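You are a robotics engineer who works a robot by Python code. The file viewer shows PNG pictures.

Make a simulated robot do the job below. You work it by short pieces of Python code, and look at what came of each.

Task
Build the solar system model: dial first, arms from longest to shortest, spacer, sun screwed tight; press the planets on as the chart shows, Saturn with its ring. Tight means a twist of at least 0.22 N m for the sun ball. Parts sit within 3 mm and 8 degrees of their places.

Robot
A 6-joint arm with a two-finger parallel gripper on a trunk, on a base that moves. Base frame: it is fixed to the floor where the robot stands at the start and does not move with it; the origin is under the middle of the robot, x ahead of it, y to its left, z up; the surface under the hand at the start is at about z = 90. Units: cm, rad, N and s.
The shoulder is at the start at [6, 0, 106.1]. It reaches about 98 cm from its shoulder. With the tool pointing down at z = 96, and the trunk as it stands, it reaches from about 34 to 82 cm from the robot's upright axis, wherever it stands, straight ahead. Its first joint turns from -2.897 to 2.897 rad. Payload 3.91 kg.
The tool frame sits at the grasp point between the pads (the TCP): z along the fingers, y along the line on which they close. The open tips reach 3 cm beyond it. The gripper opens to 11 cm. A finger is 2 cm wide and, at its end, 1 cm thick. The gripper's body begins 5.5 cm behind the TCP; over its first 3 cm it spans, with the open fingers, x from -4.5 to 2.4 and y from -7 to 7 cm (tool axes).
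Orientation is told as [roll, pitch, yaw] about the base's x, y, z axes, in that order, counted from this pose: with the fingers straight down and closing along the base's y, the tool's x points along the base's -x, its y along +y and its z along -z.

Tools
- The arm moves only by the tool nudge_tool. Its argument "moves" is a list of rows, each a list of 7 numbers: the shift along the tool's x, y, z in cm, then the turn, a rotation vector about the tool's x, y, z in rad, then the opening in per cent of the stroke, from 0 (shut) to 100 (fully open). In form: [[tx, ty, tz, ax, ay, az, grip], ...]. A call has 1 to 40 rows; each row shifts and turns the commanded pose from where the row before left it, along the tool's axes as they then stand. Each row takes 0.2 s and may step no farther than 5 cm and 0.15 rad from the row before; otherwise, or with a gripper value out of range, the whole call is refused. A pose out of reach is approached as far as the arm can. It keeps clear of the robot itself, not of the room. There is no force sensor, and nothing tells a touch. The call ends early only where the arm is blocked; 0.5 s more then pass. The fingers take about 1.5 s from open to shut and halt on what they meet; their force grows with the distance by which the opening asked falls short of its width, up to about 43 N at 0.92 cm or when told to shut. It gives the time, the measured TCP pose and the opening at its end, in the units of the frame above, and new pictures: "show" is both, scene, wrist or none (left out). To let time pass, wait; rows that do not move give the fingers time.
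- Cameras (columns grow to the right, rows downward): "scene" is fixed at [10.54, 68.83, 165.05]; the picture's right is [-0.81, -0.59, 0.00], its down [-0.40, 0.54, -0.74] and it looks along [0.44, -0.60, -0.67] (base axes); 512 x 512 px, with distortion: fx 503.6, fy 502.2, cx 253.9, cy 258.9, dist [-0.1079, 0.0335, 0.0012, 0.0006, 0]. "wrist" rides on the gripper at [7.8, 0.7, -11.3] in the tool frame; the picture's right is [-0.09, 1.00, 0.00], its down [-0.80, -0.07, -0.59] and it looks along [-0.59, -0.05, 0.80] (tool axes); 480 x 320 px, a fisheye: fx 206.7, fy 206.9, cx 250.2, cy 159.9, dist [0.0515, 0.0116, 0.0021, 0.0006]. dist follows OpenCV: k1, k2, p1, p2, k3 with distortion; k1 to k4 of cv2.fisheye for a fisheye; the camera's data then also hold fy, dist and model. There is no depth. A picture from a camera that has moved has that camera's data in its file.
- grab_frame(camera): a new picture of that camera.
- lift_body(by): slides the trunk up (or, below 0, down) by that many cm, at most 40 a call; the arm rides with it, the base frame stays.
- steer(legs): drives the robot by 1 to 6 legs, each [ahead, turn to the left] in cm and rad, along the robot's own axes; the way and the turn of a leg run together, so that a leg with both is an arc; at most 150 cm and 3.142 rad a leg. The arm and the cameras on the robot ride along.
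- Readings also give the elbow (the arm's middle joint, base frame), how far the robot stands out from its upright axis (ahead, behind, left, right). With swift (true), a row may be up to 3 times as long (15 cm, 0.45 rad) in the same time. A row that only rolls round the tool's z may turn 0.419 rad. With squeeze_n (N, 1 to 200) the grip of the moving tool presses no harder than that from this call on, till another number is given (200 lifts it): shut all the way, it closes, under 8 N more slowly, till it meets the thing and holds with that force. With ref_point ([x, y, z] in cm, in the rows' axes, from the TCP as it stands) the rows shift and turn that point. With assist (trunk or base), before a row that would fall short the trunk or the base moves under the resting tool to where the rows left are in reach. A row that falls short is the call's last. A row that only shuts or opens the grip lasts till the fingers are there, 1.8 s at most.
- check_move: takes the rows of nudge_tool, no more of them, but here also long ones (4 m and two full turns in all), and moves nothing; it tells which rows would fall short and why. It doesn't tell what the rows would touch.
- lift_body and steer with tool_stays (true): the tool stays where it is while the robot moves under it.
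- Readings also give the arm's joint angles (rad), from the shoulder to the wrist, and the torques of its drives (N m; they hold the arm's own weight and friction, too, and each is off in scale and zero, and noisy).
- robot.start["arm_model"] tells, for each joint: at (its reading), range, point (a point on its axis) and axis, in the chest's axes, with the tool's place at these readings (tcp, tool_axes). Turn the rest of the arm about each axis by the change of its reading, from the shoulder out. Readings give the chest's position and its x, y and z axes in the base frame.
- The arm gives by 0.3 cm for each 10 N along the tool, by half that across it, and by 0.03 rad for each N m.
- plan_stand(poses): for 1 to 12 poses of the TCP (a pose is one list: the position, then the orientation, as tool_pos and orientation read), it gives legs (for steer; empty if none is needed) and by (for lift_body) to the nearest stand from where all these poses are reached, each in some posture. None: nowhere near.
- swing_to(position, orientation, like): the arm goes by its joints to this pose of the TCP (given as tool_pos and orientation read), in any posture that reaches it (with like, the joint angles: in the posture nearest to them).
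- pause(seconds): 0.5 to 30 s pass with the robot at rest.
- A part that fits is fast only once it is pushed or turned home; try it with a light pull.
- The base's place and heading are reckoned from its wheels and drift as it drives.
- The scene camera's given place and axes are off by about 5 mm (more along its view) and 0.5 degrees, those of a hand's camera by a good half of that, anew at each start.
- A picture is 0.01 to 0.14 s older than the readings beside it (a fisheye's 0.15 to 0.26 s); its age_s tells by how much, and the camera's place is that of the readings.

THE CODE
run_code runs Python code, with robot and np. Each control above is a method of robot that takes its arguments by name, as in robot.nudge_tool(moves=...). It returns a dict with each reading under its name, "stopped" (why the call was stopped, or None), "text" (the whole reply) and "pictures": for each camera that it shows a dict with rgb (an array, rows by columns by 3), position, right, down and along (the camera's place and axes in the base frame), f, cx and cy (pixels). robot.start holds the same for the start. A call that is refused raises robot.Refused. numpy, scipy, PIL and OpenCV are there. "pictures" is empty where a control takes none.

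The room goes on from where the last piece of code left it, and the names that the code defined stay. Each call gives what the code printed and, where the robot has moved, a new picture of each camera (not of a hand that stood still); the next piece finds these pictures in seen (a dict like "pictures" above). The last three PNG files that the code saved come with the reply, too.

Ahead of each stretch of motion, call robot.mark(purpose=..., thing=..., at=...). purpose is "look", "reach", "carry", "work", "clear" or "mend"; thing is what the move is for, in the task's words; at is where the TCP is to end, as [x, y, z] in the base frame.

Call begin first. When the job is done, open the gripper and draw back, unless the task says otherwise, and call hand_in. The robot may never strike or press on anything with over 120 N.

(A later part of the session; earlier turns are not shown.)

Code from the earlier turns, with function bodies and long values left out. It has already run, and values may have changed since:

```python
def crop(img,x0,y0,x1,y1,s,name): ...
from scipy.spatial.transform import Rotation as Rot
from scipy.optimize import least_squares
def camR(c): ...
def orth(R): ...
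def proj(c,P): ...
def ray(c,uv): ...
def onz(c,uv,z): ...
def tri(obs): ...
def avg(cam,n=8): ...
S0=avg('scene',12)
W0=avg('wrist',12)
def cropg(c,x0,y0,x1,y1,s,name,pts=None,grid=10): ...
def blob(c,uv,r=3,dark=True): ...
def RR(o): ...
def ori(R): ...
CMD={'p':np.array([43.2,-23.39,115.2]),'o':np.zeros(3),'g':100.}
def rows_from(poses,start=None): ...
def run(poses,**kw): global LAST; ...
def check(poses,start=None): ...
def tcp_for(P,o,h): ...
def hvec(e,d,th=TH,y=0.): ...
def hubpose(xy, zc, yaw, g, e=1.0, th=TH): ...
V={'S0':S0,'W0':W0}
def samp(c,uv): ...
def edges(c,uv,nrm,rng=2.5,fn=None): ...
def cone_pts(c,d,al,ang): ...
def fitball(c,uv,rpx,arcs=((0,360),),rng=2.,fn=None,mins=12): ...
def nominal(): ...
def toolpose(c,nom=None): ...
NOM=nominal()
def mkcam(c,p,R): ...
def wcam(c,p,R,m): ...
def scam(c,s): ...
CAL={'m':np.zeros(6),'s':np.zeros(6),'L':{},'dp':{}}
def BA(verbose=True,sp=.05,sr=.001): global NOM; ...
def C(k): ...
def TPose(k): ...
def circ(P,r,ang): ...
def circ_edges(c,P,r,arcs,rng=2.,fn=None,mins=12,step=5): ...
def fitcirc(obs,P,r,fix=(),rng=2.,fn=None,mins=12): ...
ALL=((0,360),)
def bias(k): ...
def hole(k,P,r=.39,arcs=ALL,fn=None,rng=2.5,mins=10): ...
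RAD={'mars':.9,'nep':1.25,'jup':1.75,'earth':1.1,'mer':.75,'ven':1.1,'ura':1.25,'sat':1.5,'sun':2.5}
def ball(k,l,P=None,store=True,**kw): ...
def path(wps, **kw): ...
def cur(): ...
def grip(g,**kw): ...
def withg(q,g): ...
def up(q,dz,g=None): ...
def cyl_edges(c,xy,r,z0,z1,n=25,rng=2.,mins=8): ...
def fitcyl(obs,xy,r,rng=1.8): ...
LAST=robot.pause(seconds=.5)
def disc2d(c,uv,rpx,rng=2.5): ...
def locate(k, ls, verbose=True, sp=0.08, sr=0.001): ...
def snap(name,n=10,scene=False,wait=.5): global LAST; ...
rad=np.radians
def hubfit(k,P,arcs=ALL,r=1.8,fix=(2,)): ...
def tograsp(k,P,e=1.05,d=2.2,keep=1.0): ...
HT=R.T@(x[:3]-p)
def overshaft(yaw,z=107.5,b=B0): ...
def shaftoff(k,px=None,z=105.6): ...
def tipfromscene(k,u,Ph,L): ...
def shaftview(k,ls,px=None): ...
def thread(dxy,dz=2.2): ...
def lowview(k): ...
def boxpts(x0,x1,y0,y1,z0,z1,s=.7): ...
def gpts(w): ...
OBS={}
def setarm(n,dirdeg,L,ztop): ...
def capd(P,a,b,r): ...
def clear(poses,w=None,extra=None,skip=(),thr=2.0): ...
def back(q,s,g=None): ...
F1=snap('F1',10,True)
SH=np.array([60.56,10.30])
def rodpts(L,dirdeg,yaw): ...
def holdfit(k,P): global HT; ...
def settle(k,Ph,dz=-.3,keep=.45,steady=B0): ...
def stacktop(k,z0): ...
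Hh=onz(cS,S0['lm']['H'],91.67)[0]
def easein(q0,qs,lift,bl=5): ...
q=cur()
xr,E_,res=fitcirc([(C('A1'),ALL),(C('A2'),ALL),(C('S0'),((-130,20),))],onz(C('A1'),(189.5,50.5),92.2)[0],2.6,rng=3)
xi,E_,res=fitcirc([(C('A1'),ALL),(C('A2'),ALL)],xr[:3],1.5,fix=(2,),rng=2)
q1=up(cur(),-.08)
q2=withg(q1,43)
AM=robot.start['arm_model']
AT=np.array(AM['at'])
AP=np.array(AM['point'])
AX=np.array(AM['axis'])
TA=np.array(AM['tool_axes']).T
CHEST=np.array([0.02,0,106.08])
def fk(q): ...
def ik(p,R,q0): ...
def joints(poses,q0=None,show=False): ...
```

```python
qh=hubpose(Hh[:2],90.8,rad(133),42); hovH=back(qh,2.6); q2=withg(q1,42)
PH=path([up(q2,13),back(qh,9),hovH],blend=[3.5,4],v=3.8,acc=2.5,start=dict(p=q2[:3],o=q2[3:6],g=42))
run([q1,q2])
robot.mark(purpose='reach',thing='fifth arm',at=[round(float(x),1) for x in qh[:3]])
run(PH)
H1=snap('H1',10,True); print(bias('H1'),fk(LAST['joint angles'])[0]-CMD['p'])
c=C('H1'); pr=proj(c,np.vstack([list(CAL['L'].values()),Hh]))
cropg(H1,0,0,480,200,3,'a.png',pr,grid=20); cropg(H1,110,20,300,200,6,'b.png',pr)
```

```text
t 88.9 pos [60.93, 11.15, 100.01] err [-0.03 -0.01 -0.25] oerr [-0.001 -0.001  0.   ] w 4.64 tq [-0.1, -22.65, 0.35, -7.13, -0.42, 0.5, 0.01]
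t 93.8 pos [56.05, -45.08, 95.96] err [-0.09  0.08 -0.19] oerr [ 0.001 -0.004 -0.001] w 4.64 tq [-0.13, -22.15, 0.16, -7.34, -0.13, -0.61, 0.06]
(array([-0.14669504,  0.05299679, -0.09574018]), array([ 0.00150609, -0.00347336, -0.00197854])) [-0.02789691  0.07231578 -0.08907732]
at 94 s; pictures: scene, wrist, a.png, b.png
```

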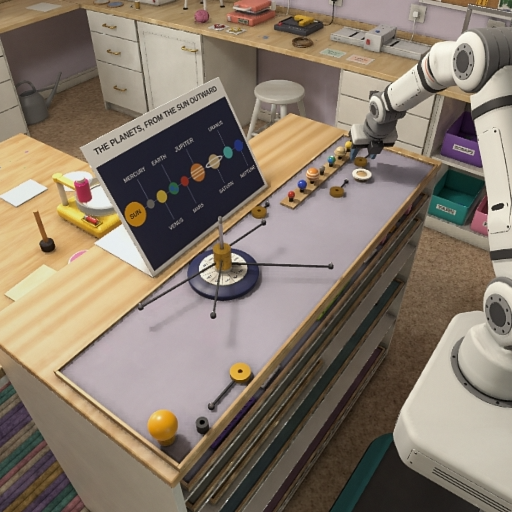

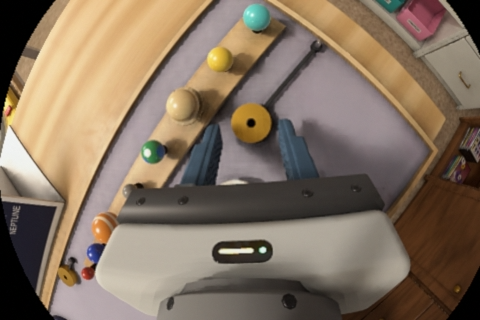

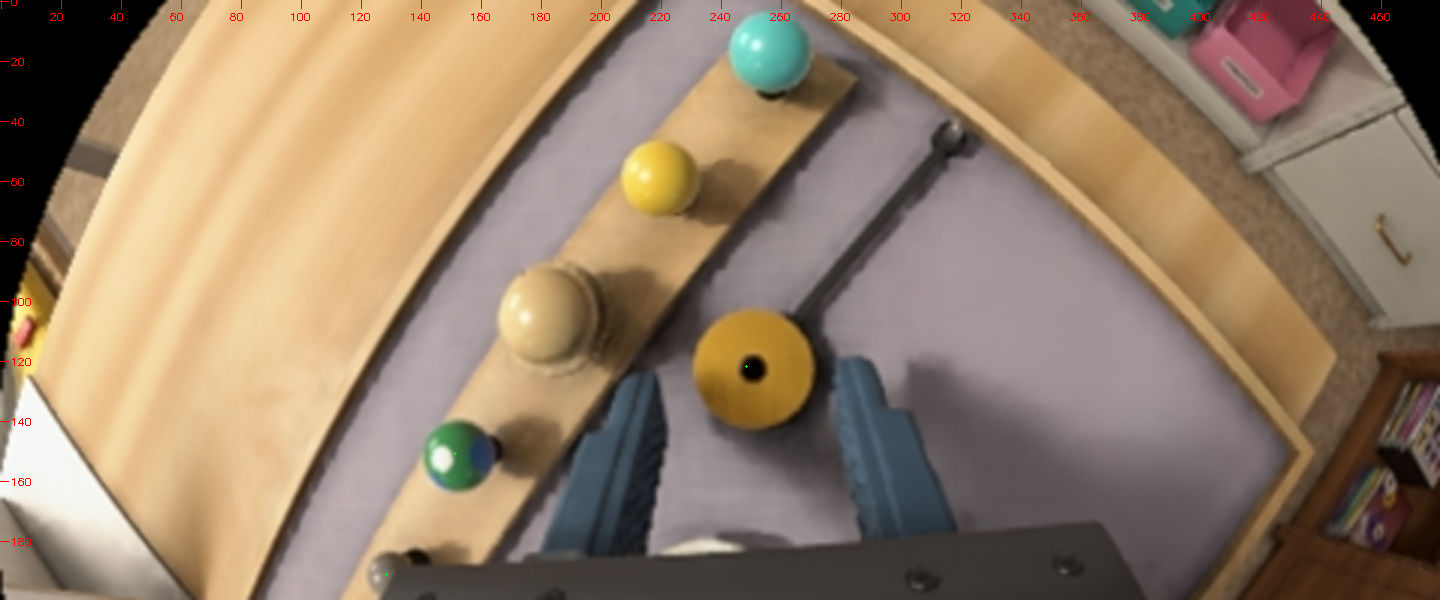

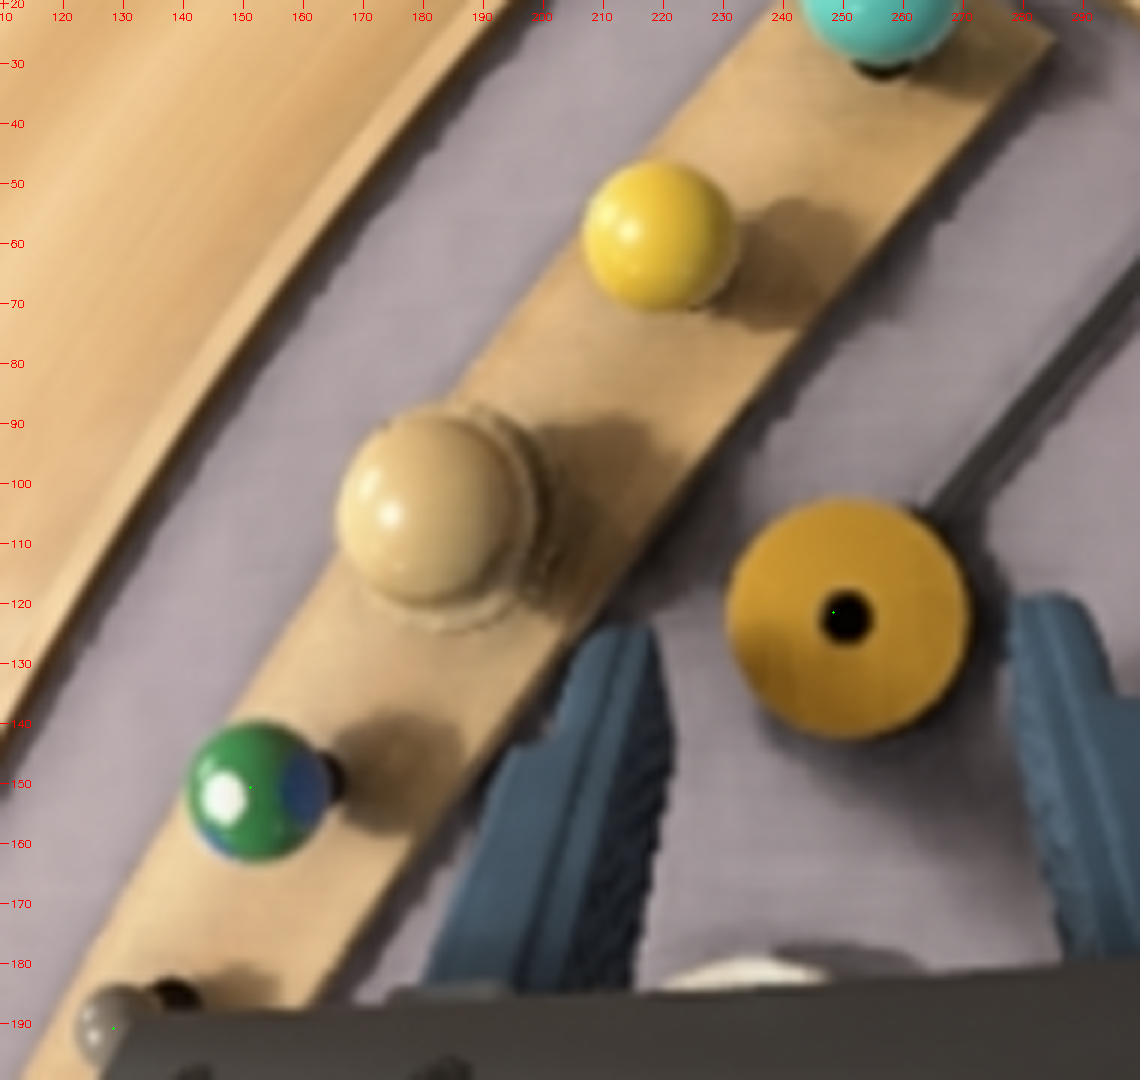

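```python
H1['lm']={'H':blob(H1,(250.6,122.2),5)}
for l,u,rp,arcs in (('earth',(152.6,151.4),11.3,((30,330),)),('ven',(219.5,58.7),12.5,ALL),('ura',(256.5,17),13,((110,430),)),('sat',(181.8,104.8),15.7,ALL)):
    uv,al,e,res=fitball(H1,u,rp,arcs=arcs,rng=1.5); H1['lm'][l]=uv; H1.setdefault('al',{})[l]=al; print(l,uv.round(2),(al*207).round(2),len(e),round(res,2))
for c,L in ((W0,{'ura':((129.6,178.8),4.2,((90,300),))}),(S0,{'ven':((348.3,144.3),3.8,((120,420),)),'ura':((356.5,137),4,((120,420),))})):
    for l,(u,rp,arcs) in L.items():
        uv,al,e,res=fitball(c,u,rp,arcs=arcs,rng=1.2); print(l,uv.round(2),round(al*c['f'],2),len(e),round(res,2)); c['lm'][l]=uv
S0['lm']['sat']=np.array([339.6,150.7])
for k in('W3','W7','W11'): V[k]['lm']={}
BA(1,sp=.07)
for l in('earth','ven','ura','sat'): print(l,'r',(np.sin(H1['al'][l])*np.linalg.norm(CAL['L'][l]-C('H1')['position'])).round(2))
for k in CAL['dp']:
    if 'joints' in V[k]: p,R=TPose(k); a,B=fk(V[k]['joints']); print(k,(p-a).round(2),Rot.from_matrix(R@B.T).as_rotvec().round(3),end='; ')
```

```text
earth [152.57 151.54] 11.22 44 0.06
ven [219.75  59.16] 12.24 59 0.16
ura [256.1   16.71] 12.17 54 0.16
sat [182.44 104.92] 15.99 56 0.22
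ura [129.32 178.83] 4.4 27 0.13
ven [348.48 144.52] 3.75 47 0.08
ura [356.51 137.55] 3.91 47 0.1
S0 {} rms 0.09
W0 {} rms 0.11
W1 {} rms 0.13
W2 {} rms 0.05
W4 {} rms 0.03
W5 {} rms 0.04
W6 {} rms 0.08
W8 {} rms 0.05
W9 {} rms 0.08
W10 {} rms 0.03
A1 {} rms 0.08
A2 {} rms 0.07
A3 {} rms 0.03
A4 {} rms 0.08
A5 {} rms 0.07
A6 {} rms 0.09
F1 {} rms 0.1
F2 {} rms 0.07
F3 {} rms 0.04
F4 {} rms 0.07
G1 {} rms 0.08
G2 {} rms 0.02
G3 {} rms 0.09
G4 {} rms 0.1
G5 {} rms 0.05
E1 {} rms 0.05
E2 {} rms 0.01
E3 {} rms 0.03
E4 {} rms 0.03
H1 {} rms 0.03
fing [[-0.2, 0.2], [-0.2, 0.3], [-0.1, 0.2], [0.2, -0.1], [0.1, -0.1], [0.5, 0.4], [0.4, -0.2], [-0.1, -0.7], [-0.1, -0.3], [0.2, 0.4], [-0.1, -0.1], [-0.2, -0.6]]
cost 50.7 m [ 0.4074  0.14   -0.5457  0.0036  0.0004 -0.0016] [0.0573 0.0225 0.0989 0.0011 0.0009 0.0008] 
s [ 0.1177 -0.8305 -0.7847  0.0034 -0.0048 -0.0064] fing [0.93 2.95 0.05]
dp {'W0': [-0.02, -0.02, -0.06], 'W1': [-0.07, 0.1, -0.04], 'W2': [0.02, 0.06, 0.04], 'W4': [-0.03, -0.09, -0.03], 'W5': [-0.02, 0.02, 0.03], 'W6': [0.05, 0.06, 0.0], 'W8': [-0.02, -0.05, 0.04], 'W9': [-0.07, 0.09, 0.02], 'W10': [-0.01, -0.0, -0.0], 'A1': [-0.02, -0.02, -0.01], 'A2': [-0.09, 0.0, -0.04], 'A3': [0.0, -0.08, 0.03], 'A4': [0.08, 0.02, -0.02], 'A5': [0.06, -0.07, 0.02], 'A6': [0.04, 0.08, -0.02], 'F1': [-0.0, 0.02, 0.0], 'F2': [-0.05, -0.06, 0.08], 'F3': [-0.0, -0.04, 0.0], 'F4': [-0.02, 0.06, 0.03], 'G1': [-0.04, -0.04, -0.01], 'G2': [0.02, -0.02, -0.0], 'G3': [0.01, -0.01, -0.01], 'G4': [0.03, 0.03, 0.02], 'G5': [0.03, 0.01, -0.05], 'E1': [0.02, -0.09, -0.04], 'E2': [0.0, -0.01, 0.0], 'E3': [0.02, 0.04, 0.0], 'E4': [-0.0, 0.01, 0.0], 'H1': [0.09, 0.02, 0.01]}
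mars [ 62.95 -19.52  93.26] [0.04 0.04 0.12]
nep [ 62.94 -24.51  93.56] [0.06 0.05 0.13]
sun [44.92 44.67 94.49] [0.04 0.04 0.12]
dial [ 45.93 -13.1   91.85] [0.03 0.03 0.13]
A [ 47.25 -31.68  91.72] [0.03 0.04 0.12]
B [ 55.85 -29.93  91.73] [0.03 0.04 0.11]
C [ 66.82 -11.34  91.71] [0.03 0.03 0.11]
D [42.61 28.24 91.74] [0.04 0.03 0.11]
F [48.29 36.24 91.71] [0.04 0.03 0.12]
G [51.3  44.24 91.71] [0.04 0.04 0.12]
E [54.55 -7.46 91.72] [0.03 0.03 0.11]
H [ 57.58 -46.85  91.72] [0.05 0.06 0.12]
cmars [ 78.91   0.43 101.81] [0.09 0.05 0.15]
cven [ 78.94   7.78 101.82] [0.06 0.03 0.13]
cmer [ 78.94  11.14 101.82] [0.06 0.03 0.13]
earth [ 62.92 -39.48  93.43] [0.05 0.04 0.12]
mer [ 62.87 -34.48  93.23] [0.06 0.04 0.12]
cura [ 78.88 -15.16 101.77] [0.11 0.14 0.16]
spacer [41.22 40.   92.62] [0.04 0.03 0.12]
ven [ 62.91 -49.5   93.47] [0.06 0.07 0.14]
ura [ 62.96 -54.54  93.48] [0.07 0.1  0.15]
sat [ 62.95 -44.51  93.73] [0.06 0.05 0.14]
jup [ 62.95 -29.49  93.98] [0.06 0.04 0.12]
earth r 1.06
ven r 1.09
ura r 1.17
sat r 1.4
W0 [ 0.06  0.04 -0.02] [-0. -0. -0.]; W1 [0.01 0.02 0.03] [0.001 0.001 0.   ]; W2 [ 0.03 -0.01 -0.04] [-0.001  0.002  0.   ]; W4 [-0.06 -0.02 -0.03] [0.001 0.002 0.   ]; W5 [0.02 0.06 0.06] [-0.    -0.     0.001]; W6 [0.01 0.04 0.04] [-0.     0.001  0.   ]; W8 [-0.01  0.07 -0.04] [-0.001  0.003  0.001]; W9 [0.04 0.01 0.06] [-0.     0.     0.001]; W10 [ 0.1  -0.02 -0.06] [ 0.     0.001 -0.001]; A1 [-0.02 -0.03  0.03] [ 0.001  0.    -0.002]; A2 [-0.01 -0.01 -0.01] [0.001 0.002 0.   ]; A3 [0.02 0.02 0.06] [ 0.     0.001 -0.001]; A4 [0.07 0.09 0.01] [-0.    -0.     0.001]; A5 [0.06 0.02 0.03] [ 0.001 -0.002 -0.001]; A6 [ 0.05  0.08 -0.06] [-0.001  0.001  0.001]; F1 [-0.02  0.08  0.02] [-0.001  0.    -0.001]; F2 [-0.07  0.03  0.02] [-0.002  0.001  0.002]; F3 [-0.04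  0.09 -0.05] [0.001 0.002 0.001]; F4 [ 0.04 -0.01  0.05] [ 0.     0.001 -0.001]; G1 [0.03 0.09 0.06] [-0. -0.  0.]; G2 [-0.02  0.16  0.13] [ 0.001 -0.002  0.002]; G3 [0.02 0.03 0.06] [0.    0.    0.001]; G4 [ 0.01  0.05 -0.03] [0.    0.001 0.001]; G5 [0.   0.05 0.02] [ 0.001 -0.     0.002]; E1 [ 0.   -0.03 -0.07] [0.001 0.    0.001]; E2 [ 0.06 -0.04 -0.03] [ 0.     0.001 -0.001]; E3 [ 0.03  0.07 -0.03] [-0.001  0.     0.001]; E4 [-0.04 -0.06 -0.  ] [ 0.001  0.001 -0.001]; H1 [-0.03  0.   -0.  ] [-0.001  0.002 -0.001];
at 94 s; pictures: none, as the robot has not moved
```

```python
def toolpose(c,nom=None):
    t,M=nom or NOM
    Rc=orth(camR(c)).T@M; pc=c['position']-Rc@t
    if 'fk' not in c: a,B=fk(c['joints']); c['fk']=(a+[.01,.03,0],Rot.from_rotvec([0,.0007,.0002]).as_matrix()@B)
    return (pc+c['read'][0]+1.4*c['fk'][0])/3.4,orth(Rc+RR(c['read'][1])+c['fk'][1])
BA(0,sp=.045); print(CAL['m'].round(4),{k:CAL['L'][k].round(2).tolist() for k in('H','C','D','B','sat')},np.array(list(CAL['dp'].values())).std(0).round(4))
x=fitcyl([(C('S0'),93,104.5),(C('W0'),93,104.5),(C('W4'),97,104)],[60.6,10.3],.37); print('shaft',x.round(3))
for k,a in (('A4',((20,100),(170,215),(230,300))),('F3',((85,140),(210,245),(275,345))),('E3',((30,65),(195,235),(275,310)))): print(k,fitcirc([(C(k),a)],[*SH,92.8],5,fix=(2,))[0].round(2))
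x,res,n=hubfit('H1',CAL['L']['H']); Pq=x[:3]; print(x.round(2),res,bias('H1')[0].round(2))
q=tograsp('H1',Pq,d=2.25,keep=.6); OBS['sat']=(CAL['L']['sat'],)*2+(1.7,); clear(path([q]),w=4.64)
```

```text
[ 0.4039  0.1438 -0.5237  0.0041  0.0007 -0.002 ] {'H': [57.57, -46.83, 91.71], 'C': [66.81, -11.33, 91.71], 'D': [42.63, 28.24, 91.73], 'B': [55.85, -29.91, 91.72], 'sat': [62.95, -44.49, 93.72]} [0.0268 0.0311 0.0224 0.0002 0.0002 0.0004]
[(25, np.float64(-0.27)), (23, np.float64(-0.1))]
[(25, np.float64(-0.09)), (23, np.float64(-0.19))]
[(25, np.float64(0.09)), (25, np.float64(0.06))]
shaft [60.572 10.32   0.376]
A4 [60.52 10.29 92.8   5.02]
F3 [60.53 10.3  92.8   5.03]
E3 [60.51 10.28 92.8   5.02]
[ 57.58 -46.85  91.71   1.8 ] 0.14 [-0.06  0.09 -0.09]
shift [ 0.76 -0.98 -2.13]
rows 3 {('finger', 'sat'): (0.68, 2), ('finger', 'rack'): (0.91, 2), ('finger', 'table'): (0.47, 2)}
at 94 s; pictures: none, as the robot has not moved
```

```python
SH=np.array([60.55,10.31]); RAD.update(ven=1.09,ura=1.17,sat=1.4,earth=1.06)
run(np.vstack([path([q],v=1.2),[q],[withg(q,0)]]),squeeze_n=35)
H2=snap('H2',8); locate('H2',['ven']); holdfit('H2',Pq)
B0=np.array([.02,.06,0.])
q0=cur(); qs=overshaft(rad(56),z=107.35,b=B0)
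P=path([back(q0,6),up(back(q0,6),13),up(qs,2.6),up(qs,1.)],blend=[2.5,8,2.5],acc=1.8,v=3.9); P=np.vstack([P,[up(qs,.55)],[up(qs,.2)],[qs]])
clear(P,w=3.4,extra=rodpts(10.2,-91,rad(133))); joints(P)
cropg(H2,110,0,330,200,5,'b.png')
```

```text
t 96.4 pos [56.77, -46.05, 94.02] err [-0.14  0.08  0.  ] oerr [ 0.001 -0.002 -0.001] w 3.52 tq [-0.1, -22.43, 0.36, -7.14, -0.11, -0.57, 0.05]
H2 ven [213.28  65.15] d [-0.41 -0.6 ] r 1.089 59 0.17
H2 dp [-0.05  0.02 -0.02] res [0. 0.] true-cmd [-0.1   0.04 -0.09] [ 0.    -0.001 -0.002]
hub [ 57.54 -46.89  91.71   1.8 ] 0.08 hole [ 57.55 -46.9   91.71   0.39] 0.13 HT [-0.16  0.01  2.47] e,d 1.1 2.22
rows 24 {('finger', 'shaft'): (1.6, 23), ('finger', 'sat'): (1.21, 0), ('finger', 'rack'): (1.45, 0), ('finger', 'table'): (0.69, 0), ('held', 'shaft'): (1.53, 23), ('held', 'rack'): (1.97, 0), ('held', 'table'): (0.44, 0)}
end [-0.31  0.66  0.    1.22 -0.32  1.67 -0.63] max step [0.09 0.07 0.   0.09 0.12 0.09 0.24] min [-0.31  0.31  0.    1.19 -0.59  0.3  -2.95] max [ 0.72  0.7   0.    1.73 -0.11  1.72 -0.63] err 0.0
at 97 s; pictures: scene, wrist, b.png
```

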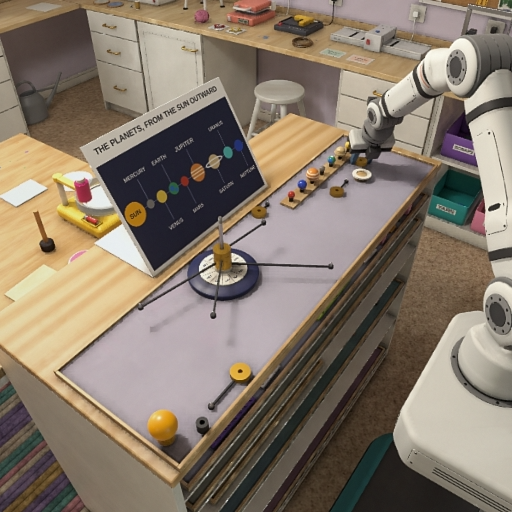

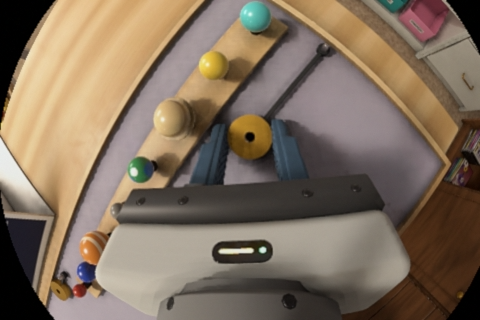

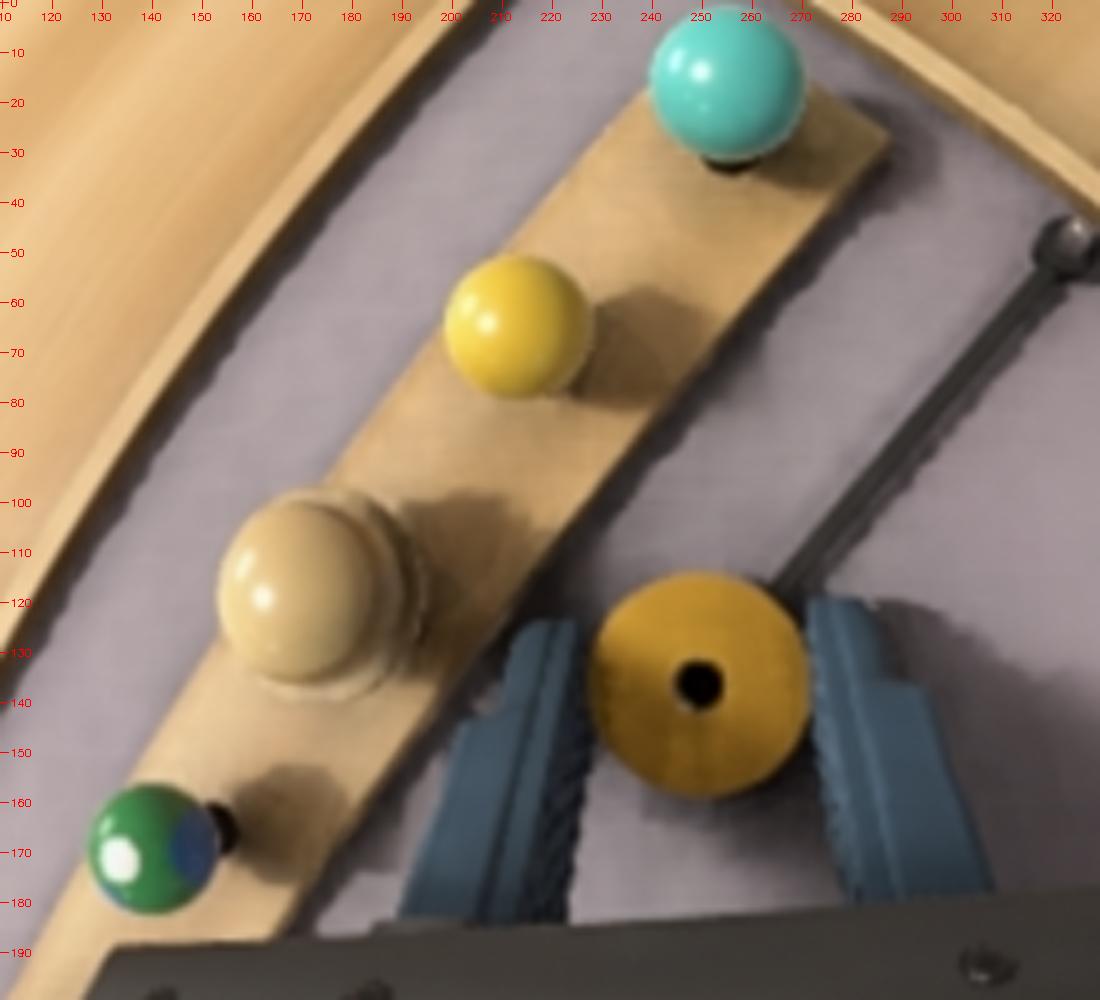

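```python
robot.mark(purpose='carry',thing='fifth arm',at=[61.1,11.1,101.3])
run(P)
H3=snap('H3',10,True); Ph=shaftview('H3',['cmars','cura','C','D','mars']); stacktop('SH1',98.)
```

```text
t 102.1 pos [61.23, 11.3, 109.52] err [ 0.08  0.14 -0.05] oerr [ 0.001 -0.004  0.001] w 3.52 tq [-0.32, -22.89, 0.17, -7.99, -0.47, 0.64, 0.02]
H3 mars [138.76  15.74] d [ 0.32 -0.08] r 0.878 54 0.12
H3 dp [0.03 0.05 0.02] res [ 0.1 -0.  -0.1 -0.1  0.2  0.1 -0.   0.  -0.2 -0. ] true-cmd [0.09 0.16 0.03] [ 0.    -0.004  0.002]
hub (model) [ 60.62  10.42 107.38] (seen) [ 60.64  10.42 107.38   1.78] res 0.11 off [0.09 0.11]
stack top 98.05 0.06 20
at 103 s; pictures: scene, wrist, a.png
```

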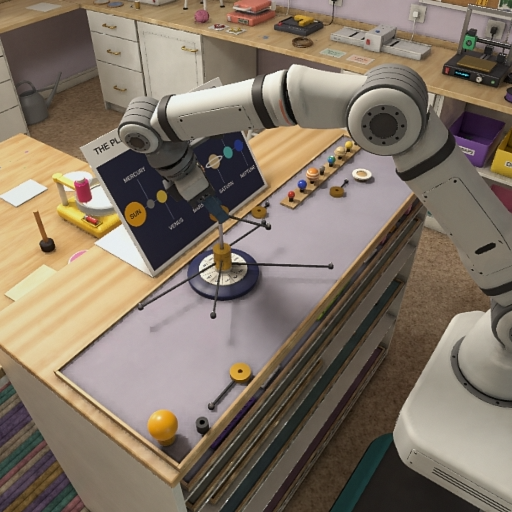

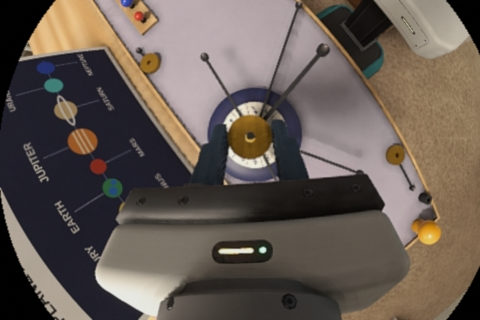

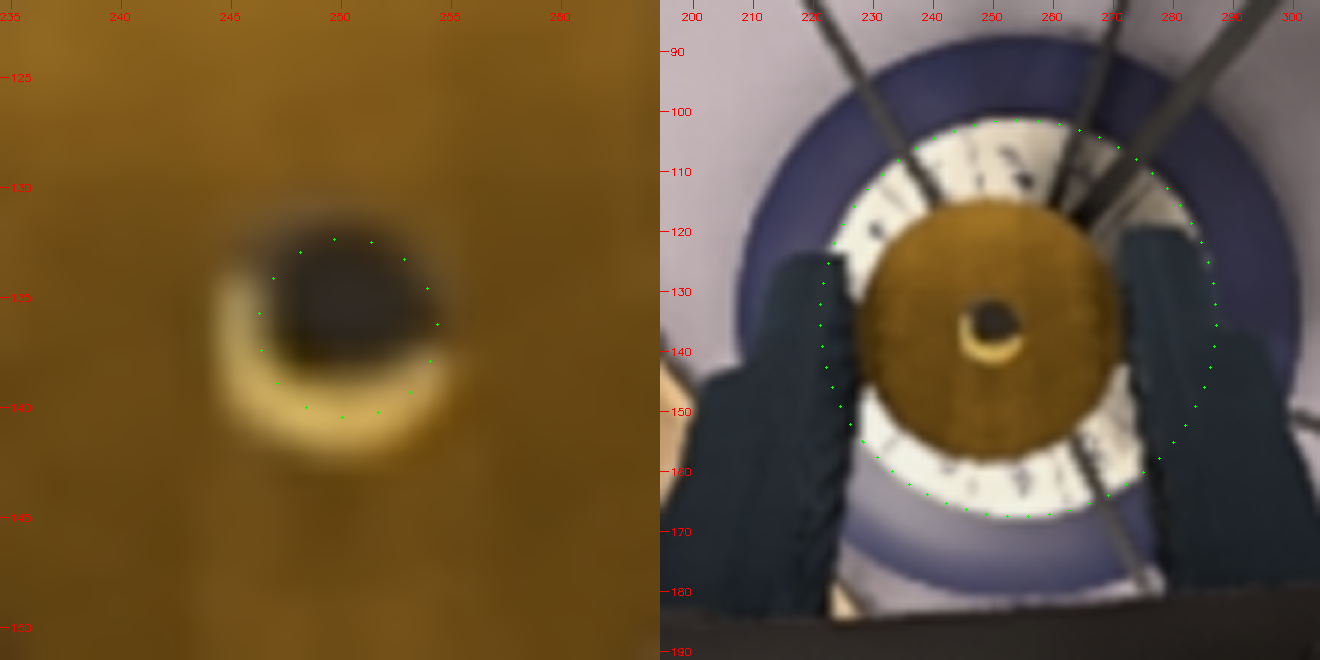

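```python
def slide(tag,ls,dxy,ztop,dz=2.2):
    r=thread(dxy,dz)
    snap(tag+'a',6); Ph=shaftview(tag+'a',ls); b=bias(tag+'a')[0]
    p,R=TPose(tag+'a'); shift=np.linalg.norm(Ph-(p+R@HT))
    if r['stopped'] or b[2]>.2 or np.linalg.norm(Ph[:2]-SH)>.14 or shift>.08: print('NOT FREE?',b,shift); return None
    q=cur(); q[:2]+=.7*(SH-Ph[:2]); q[2]-=Ph[2]-ztop-.5*b[2]
    run(path([q],v=2.,acc=2.5)); snap(tag+'b',8,True); print(LAST['joint torques']); Ph,x=lowview(tag+'b'); cropg(V['S'+tag+'b'],180,200,280,290,9,'c.png'); return Ph
Ph=slide('H4',['cmars','cura','C','D'],[-.07,-.07],99.08)
```

```text
t 104.1 pos [61.0, 11.18, 107.32] err [-0.08  0.09 -0.05] oerr [-0.002 -0.007  0.003] w 3.52 tq [-0.25, -22.3, 0.23, -7.39, -0.39, 0.94, 0.05]
H4a dp [-0.01  0.01 -0.01] res [ 0.1 -0.   0.   0.  -0.1 -0.1  0.   0. ] true-cmd [0.   0.09 0.04] [-0.001 -0.005  0.002]
hub (model) [ 60.47  10.28 105.18] (seen) [ 60.49  10.28 105.18   1.78] res 0.11 off [-0.06 -0.03]
t 105.9 pos [60.99, 11.27, 101.44] err [-0.13  0.16  0.16] oerr [-0.001 -0.003  0.003] w 3.52 tq [-1.48, -21.54, 0.43, -7.03, 0.32, 0.13, 0.07]
[-1.38, -21.97, 0.47, -7.08, 0.42, 0.28, 0.02]
hub [60.51 10.35 99.13] dial disc [60.51 10.27 92.79  5.  ] 0.07 base [60.55 10.3  91.77  7.48] 0.07 hub above disc 6.35 off [0.01 0.08]
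at 106 s; pictures: scene, wrist, a.png, c.png
```

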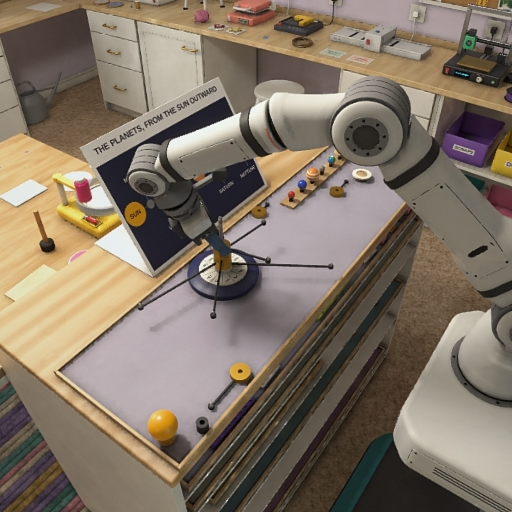

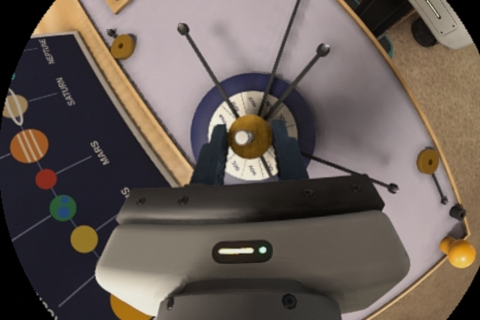

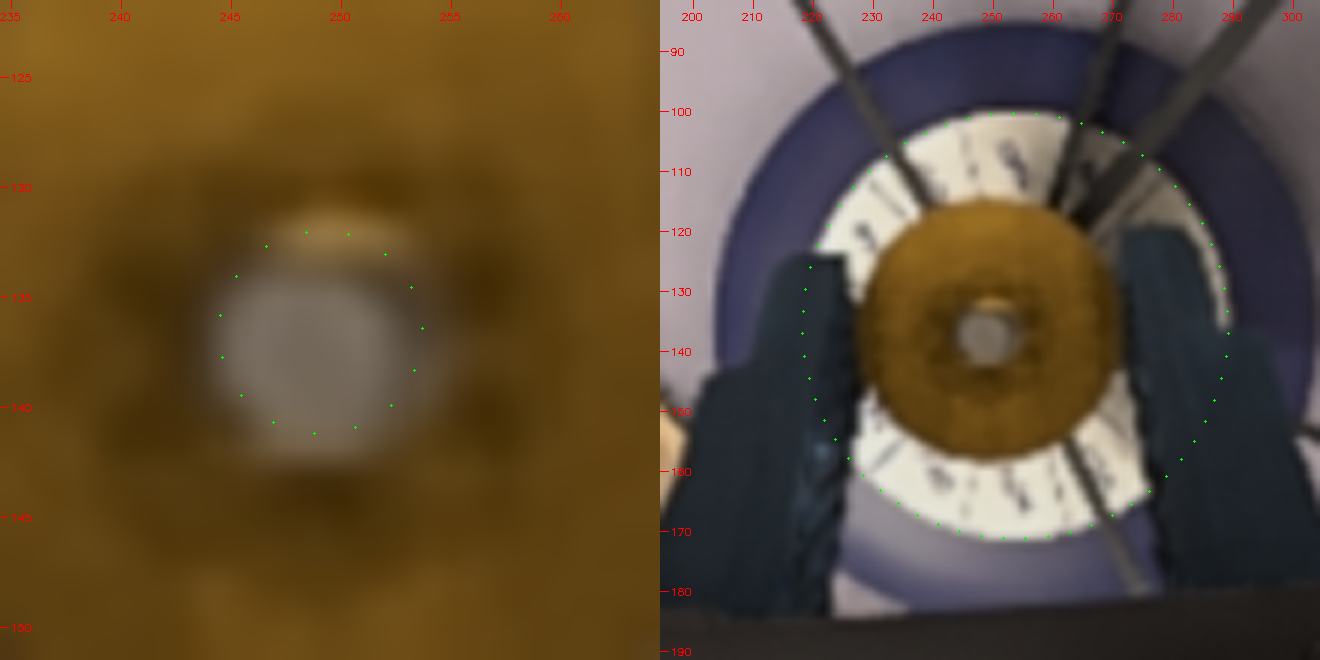

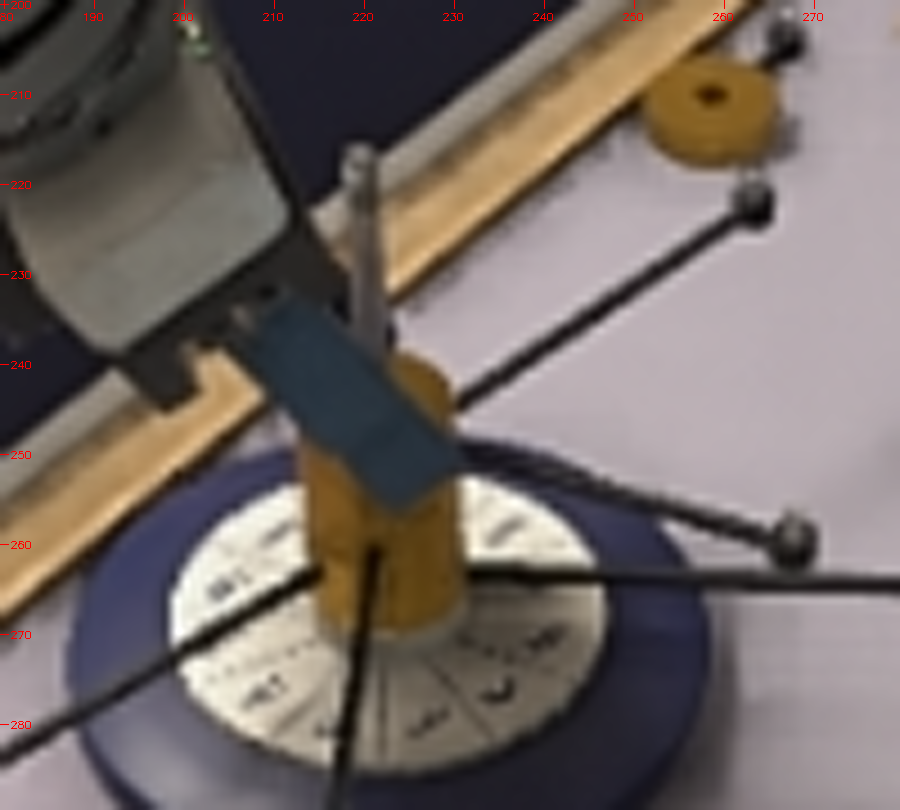

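```python
setarm('H',-168,10.2,99.13); OBS['shaft']=(np.r_[SH,92],np.r_[SH,105.5],.4); OBS['stack']=(np.r_[SH,92],np.r_[SH,97.6],1.8)
Pd=CAL['L']['D']; OBS['sun']=(CAL['L']['sun'],)*2+(2.3,); OBS['spacer']=(np.array([41.22,40.,91.]),np.array([41.22,40.,92.]),1.1)
c=C('F1'); print('front rim inner top edge',onz(c,(170,63.5),91.37).round(2),onz(C('F2'),(160,53.5),91.37).round(2)); cropg(F1,130,45,210,115,12,'a.png')
dD=np.array([np.cos(rad(90.6)),np.sin(rad(90.6)),0])
for yaw in(33,36,39):
    qh=hubpose(Pd[:2],90.85,rad(yaw),0,e=1.0)
    for w in(4.64,3.4):
        f,b=gpts(w); P=qh[:3]+f@RR(qh[3:6]).T; low=P[P[:,2]<91.5]
        print(yaw,w,'rim',round(low[:,0].min()-39.95,2),'rod',capd(P,Pd+1.8*dD-[0,0,.65],Pd+8*dD-[0,0,.65],.22).min().round(2),end=' | ')
    print()
q2=withg(cur(),42); hovD=hubpose(Pd[:2],92.6,rad(36),42,e=1.0)
PD=path([back(q2,8),up(hovD,11),hovD],blend=[3,4],acc=2.5,start=dict(p=q2[:3],o=q2[3:6],g=42)); clear(np.vstack([PD,up(hovD,-1.8)]),w=4.64); Q=joints(PD)
```

```text
front rim inner top edge [[39.98 28.88 91.37]] [[40.08 28.68 91.37]]
33 4.64 rim 0.45 rod 0.53 | 33 3.4 rim 0.79 rod 0.24 | 
36 4.64 rim 0.32 rod 0.63 | 36 3.4 rim 0.69 rod 0.33 | 
39 4.64 rim 0.2 rod 0.74 | 39 3.4 rim 0.59 rod 0.42 | 
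rows 14 {('finger', 'shaft'): (1.88, 3), ('finger', 'rodH'): (0.93, 0), ('finger', 'stack'): (0.65, 0), ('finger', 'table'): (0.35, 13), ('body', 'pinG'): (1.31, 13)}
end [-0.65  0.66  0.    1.65  0.01  1.36  0.02] max step [0.05 0.05 0.   0.11 0.05 0.1  0.1 ] min [-0.65  0.54  0.    1.14 -0.32  1.36 -0.6 ] max [-0.31  0.75  0.    1.65  0.01  1.71  0.02] err 0.0
at 106 s; pictures: a.png
```

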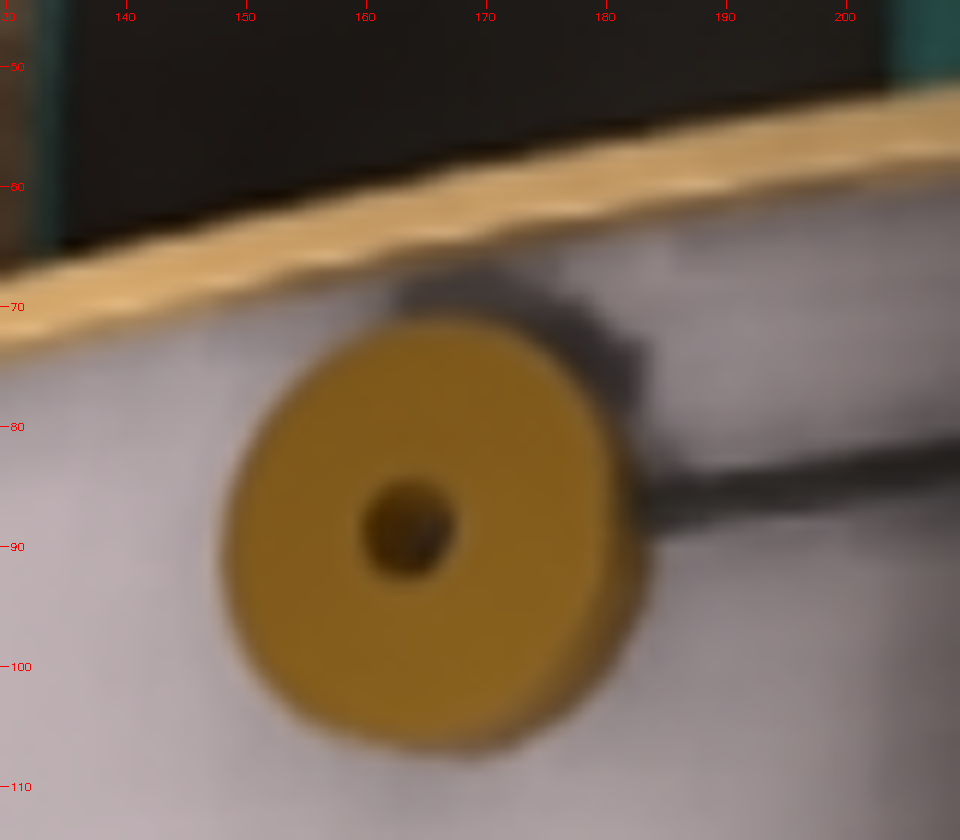

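```python
print('G tip',onz(C('H4b'),(392,188),96.3).round(2),OBS['pinG'][0].round(2))
hovD=hubpose(Pd[:2],92.6,rad(35),42,e=1.0)
PD=path([back(q2,8),up(hovD,11),hovD],blend=[3,4],acc=2.5,start=dict(p=q2[:3],o=q2[3:6],g=42))
robot.mark(purpose='reach',thing='sixth arm',at=[round(float(x),1) for x in up(hovD,-1.8)[:3]])
run(np.vstack([[q2],PD]))
D1=snap('D1',8,True); locate('D1',['D','spacer']); x,res,n=hubfit('D1',Pd); Pq=x[:3]; print(x.round(2),res)
q=tograsp('D1',Pq,e=1.0,d=2.25,keep=.6); clear(path([q]),w=4.64)
cropg(D1,150,40,350,200,6,'a.png',grid=10)
```

```text
G tip [[51.79 23.86 96.3 ]] [51.57 24.14 96.1 ]
t 109.9 pos [43.36, 29.01, 95.46] err [-0.09  0.2  -0.24] oerr [0.005 0.001 0.003] w 4.61 tq [-0.41, -21.41, 0.41, -6.25, 0.12, 0.66, 0.03]
D1 dp [-0.06 -0.08  0.05] res [-0.4  0.7  0.4 -0.8] true-cmd [-0.13  0.19 -0.11] [ 0.003 -0.001  0.011]
[42.56 28.2  91.73  1.8 ] 0.1
shift [ 0.02 -0.15 -1.65]
rows 2 {('finger', 'table'): (0.5, 1), ('body', 'rodG'): (1.88, 1), ('body', 'pinG'): (1.17, 1)}
at 110 s; pictures: scene, wrist, a.png
```

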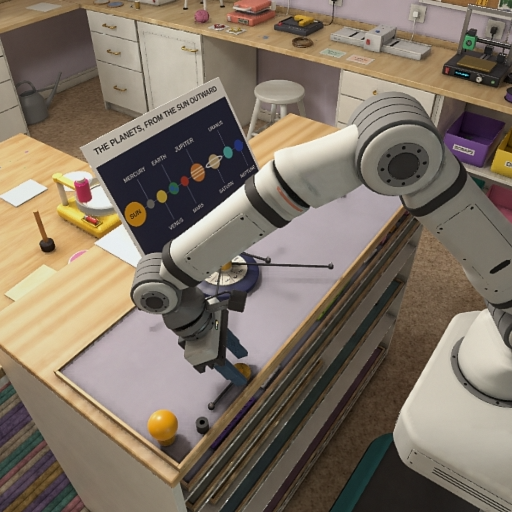

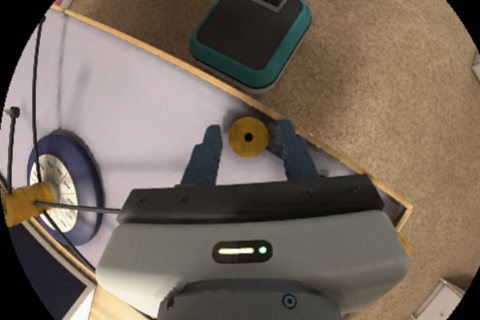

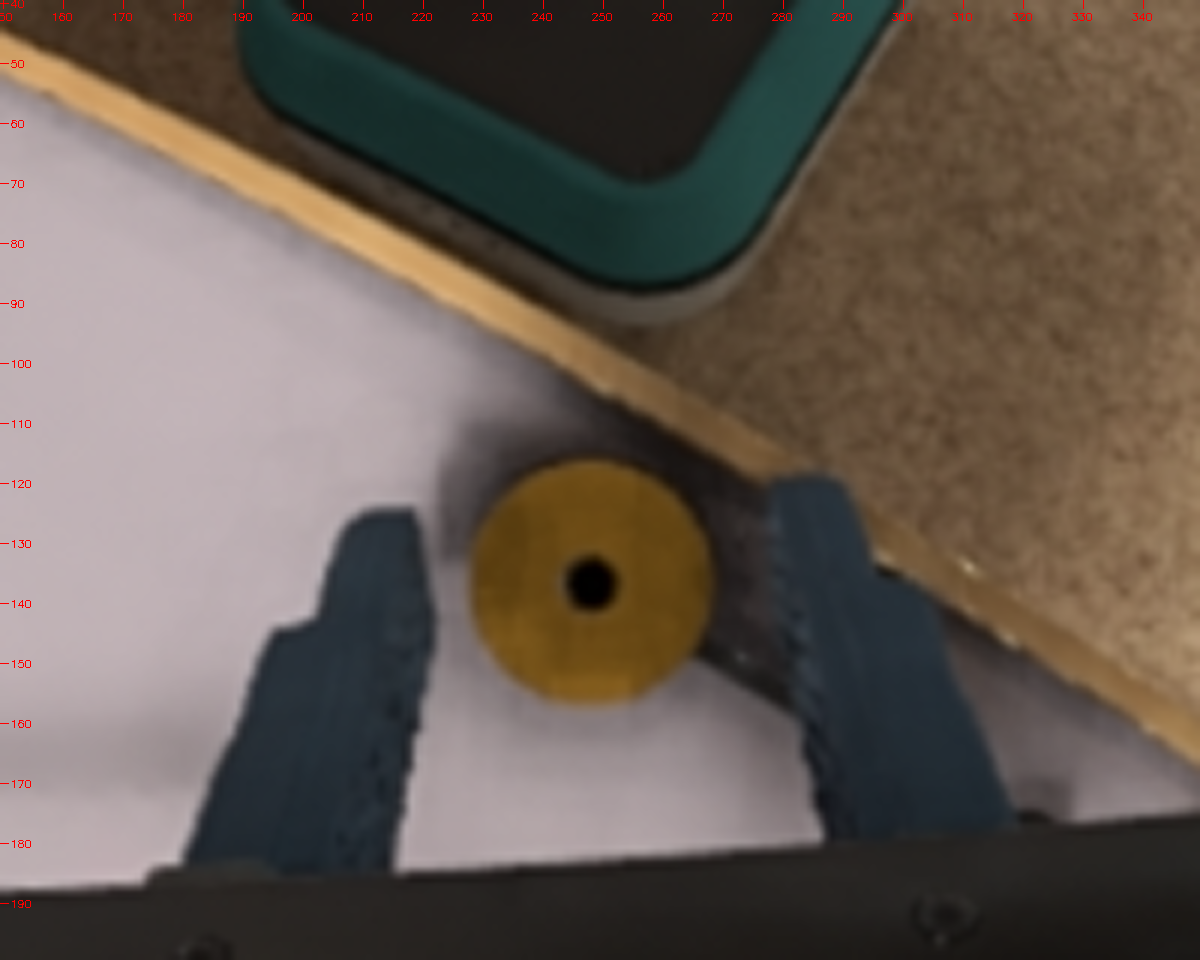

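```python
D1['lm'].pop('spacer'); CAL['dp'].pop('D1'); locate('D1',['D']); x,res,n=hubfit('D1',Pd); Pq=x[:3]; print(x.round(2),res)
q=tograsp('D1',Pq,e=1.0,d=2.25,keep=1.); q[2]-=.03
q1=cur(); q1[:2]=q[:2]; q1[2]-=.5
run(np.vstack([[q1],[(q1+q)/2],[up(q,.15)],[q],[withg(q,0)]]),squeeze_n=35)
D2=snap('D2',8); holdfit('D2',Pq); print(bias('D2'))
B0=np.array([.03,.07,0.])
q0=cur(); qs=overshaft(rad(95),z=107.35,b=B0); P=easein(q0,qs,18); clear(P,w=3.4,extra=rodpts(8,90.6,rad(35))); Q=joints(P)
```

```text
D1 dp [ 0.02 -0.08  0.  ] res [-0. -0.] true-cmd [-0.06  0.19 -0.15] [ 0.003 -0.001  0.004]
[42.63 28.21 91.73  1.79] 0.09
shift [ 0.06 -0.22 -1.57]
t 112.1 pos [43.51, 28.62, 93.87] err [ 0.    0.02 -0.23] oerr [0.003 0.002 0.004] w 3.49 tq [0.73, -20.92, 0.4, -6.07, -0.04, 0.51, -0.01]
hub [42.68 28.16 91.73  1.79] 0.08 hole [42.67 28.17 91.73  0.39] 0.06 HT [-0.21  0.    2.39] e,d 1.01 2.17
(array([ 0.00509974,  0.14428729, -0.2006974 ]), array([0.00301426, 0.00104527, 0.0032634 ]))
rows 16 {('finger', 'shaft'): (1.53, 15), ('finger', 'table'): (0.88, 0), ('body', 'pinG'): (1.31, 0), ('held', 'shaft'): (1.42, 15), ('held', 'table'): (0.63, 0)}
end [-0.38  0.5   0.    1.5  -0.51  1.34 -1.1 ] max step [0.04 0.05 0.   0.06 0.09 0.09 0.16] min [-0.65  0.48  0.    1.44 -0.51  1.33 -1.12] max [-0.38  0.69  0.    1.65  0.02  1.71  0.03] err 0.0
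at 113 s; pictures: scene, wrist
```

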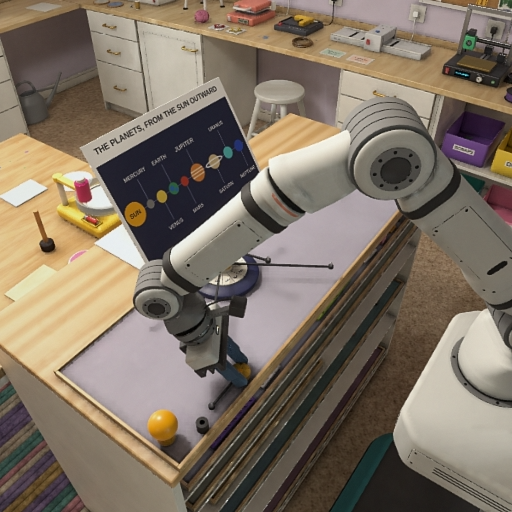

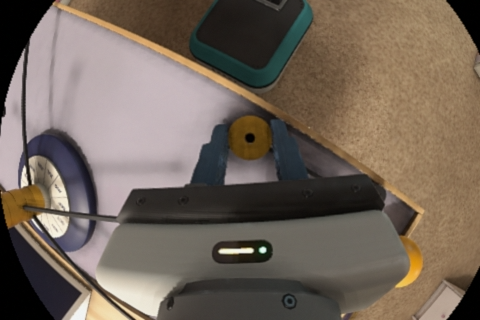

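```python
robot.mark(purpose='carry',thing='sixth arm',at=[60.4,11.3,102.4])
run(P)
D3=snap('D3',10,True); Ph=shaftview('D3',['cmars','cven','cmer','C'])
```

```text
t 116.1 pos [60.43, 11.43, 109.51] err [-0.    0.18 -0.01] oerr [ 0.003 -0.005 -0.   ] w 3.47 tq [-0.38, -20.09, 0.49, -8.02, -0.66, 0.36, 0.07]
D3 dp [-0.01  0.02  0.02] res [ 0. -0.  0.  0.  0.  0. -0. -0.] true-cmd [0.   0.25 0.  ] [ 0.002 -0.004 -0.   ]
hub (model) [ 60.52  10.5  107.35] (seen) [ 60.52  10.52 107.35   1.78] res 0.10 off [-0.03  0.21]
at 117 s; pictures: scene, wrist, a.png
```

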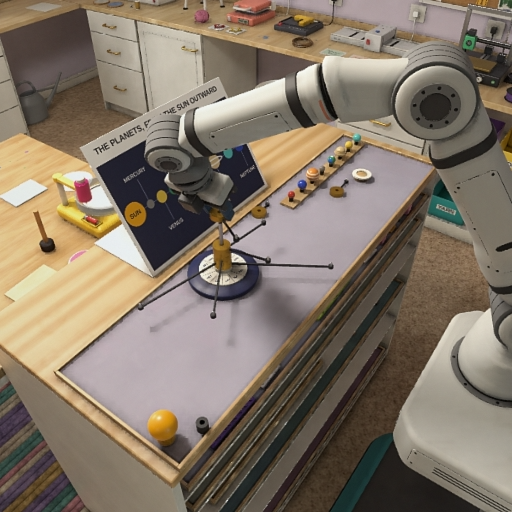

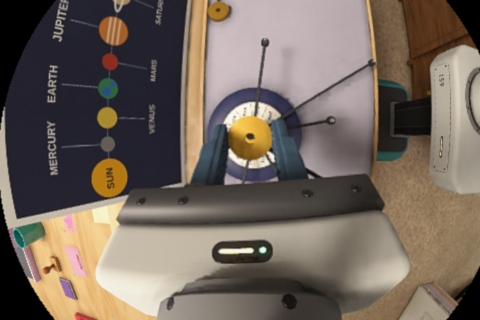

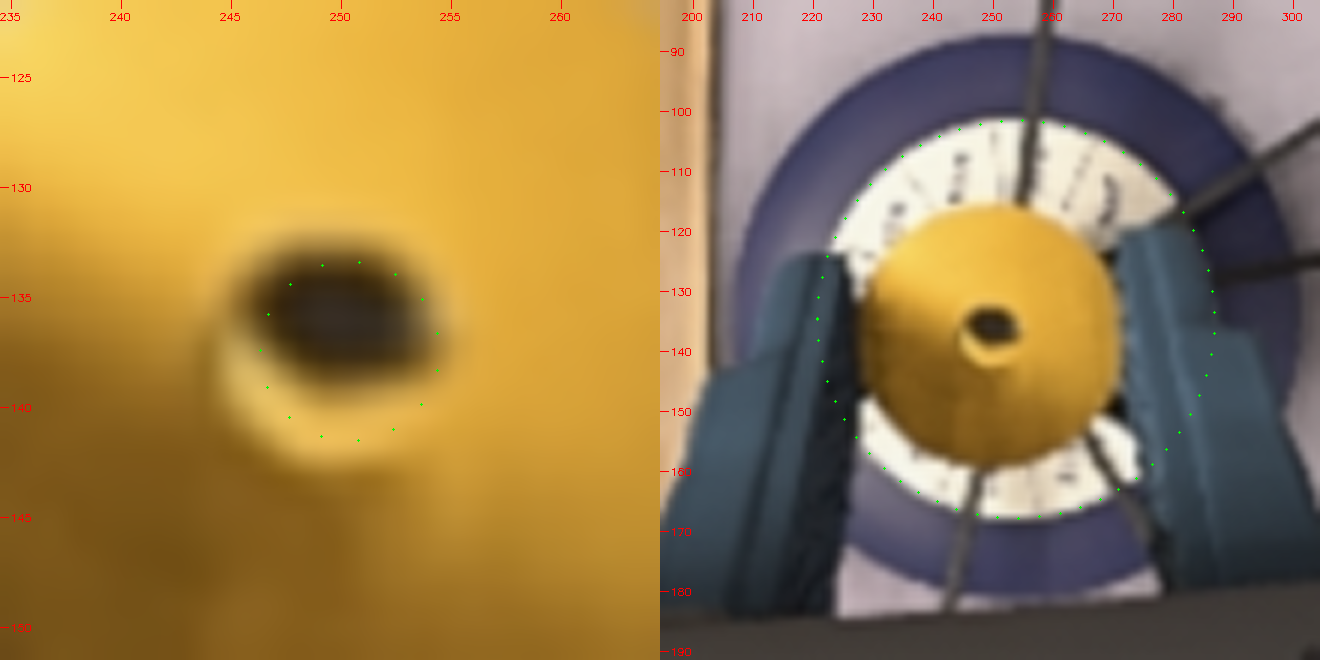

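```python
Ph=slide('D4',['cmars','cven','cmer'],[.02,-.16],100.18)
```

```text
t 118.1 pos [60.34, 11.21, 107.42] err [-0.11  0.12  0.1 ] oerr [ 0.001 -0.006  0.002] w 3.47 tq [0.64, -20.21, 0.33, -7.72, -0.74, 0.8, 0.04]
D4a dp [ 0.04 -0.02  0.02] res [ 0.  0.  0.  0. -0. -0.] true-cmd [-0.02  0.11  0.05] [ 0.002 -0.005  0.   ]
hub (model) [ 60.51  10.2  105.19] (seen) [ 60.52  10.22 105.19   1.77] res 0.09 off [-0.03 -0.09]
t 120.0 pos [60.51, 11.25, 102.5] err [0.03 0.1  0.17] oerr [ 0.001 -0.001 -0.003] w 3.47 tq [0.11, -20.28, 0.34, -6.91, -0.52, 0.44, 0.08]
[0.12, -19.84, 0.36, -6.79, -0.39, 0.47, 0.05]
hub [ 60.59  10.21 100.28] dial disc [60.53 10.26 92.8   5.  ] 0.08 base [60.55 10.27 91.73  7.48] 0.08 hub above disc 7.48 off [ 0.06 -0.04]
at 121 s; pictures: scene, wrist, a.png, c.png
```

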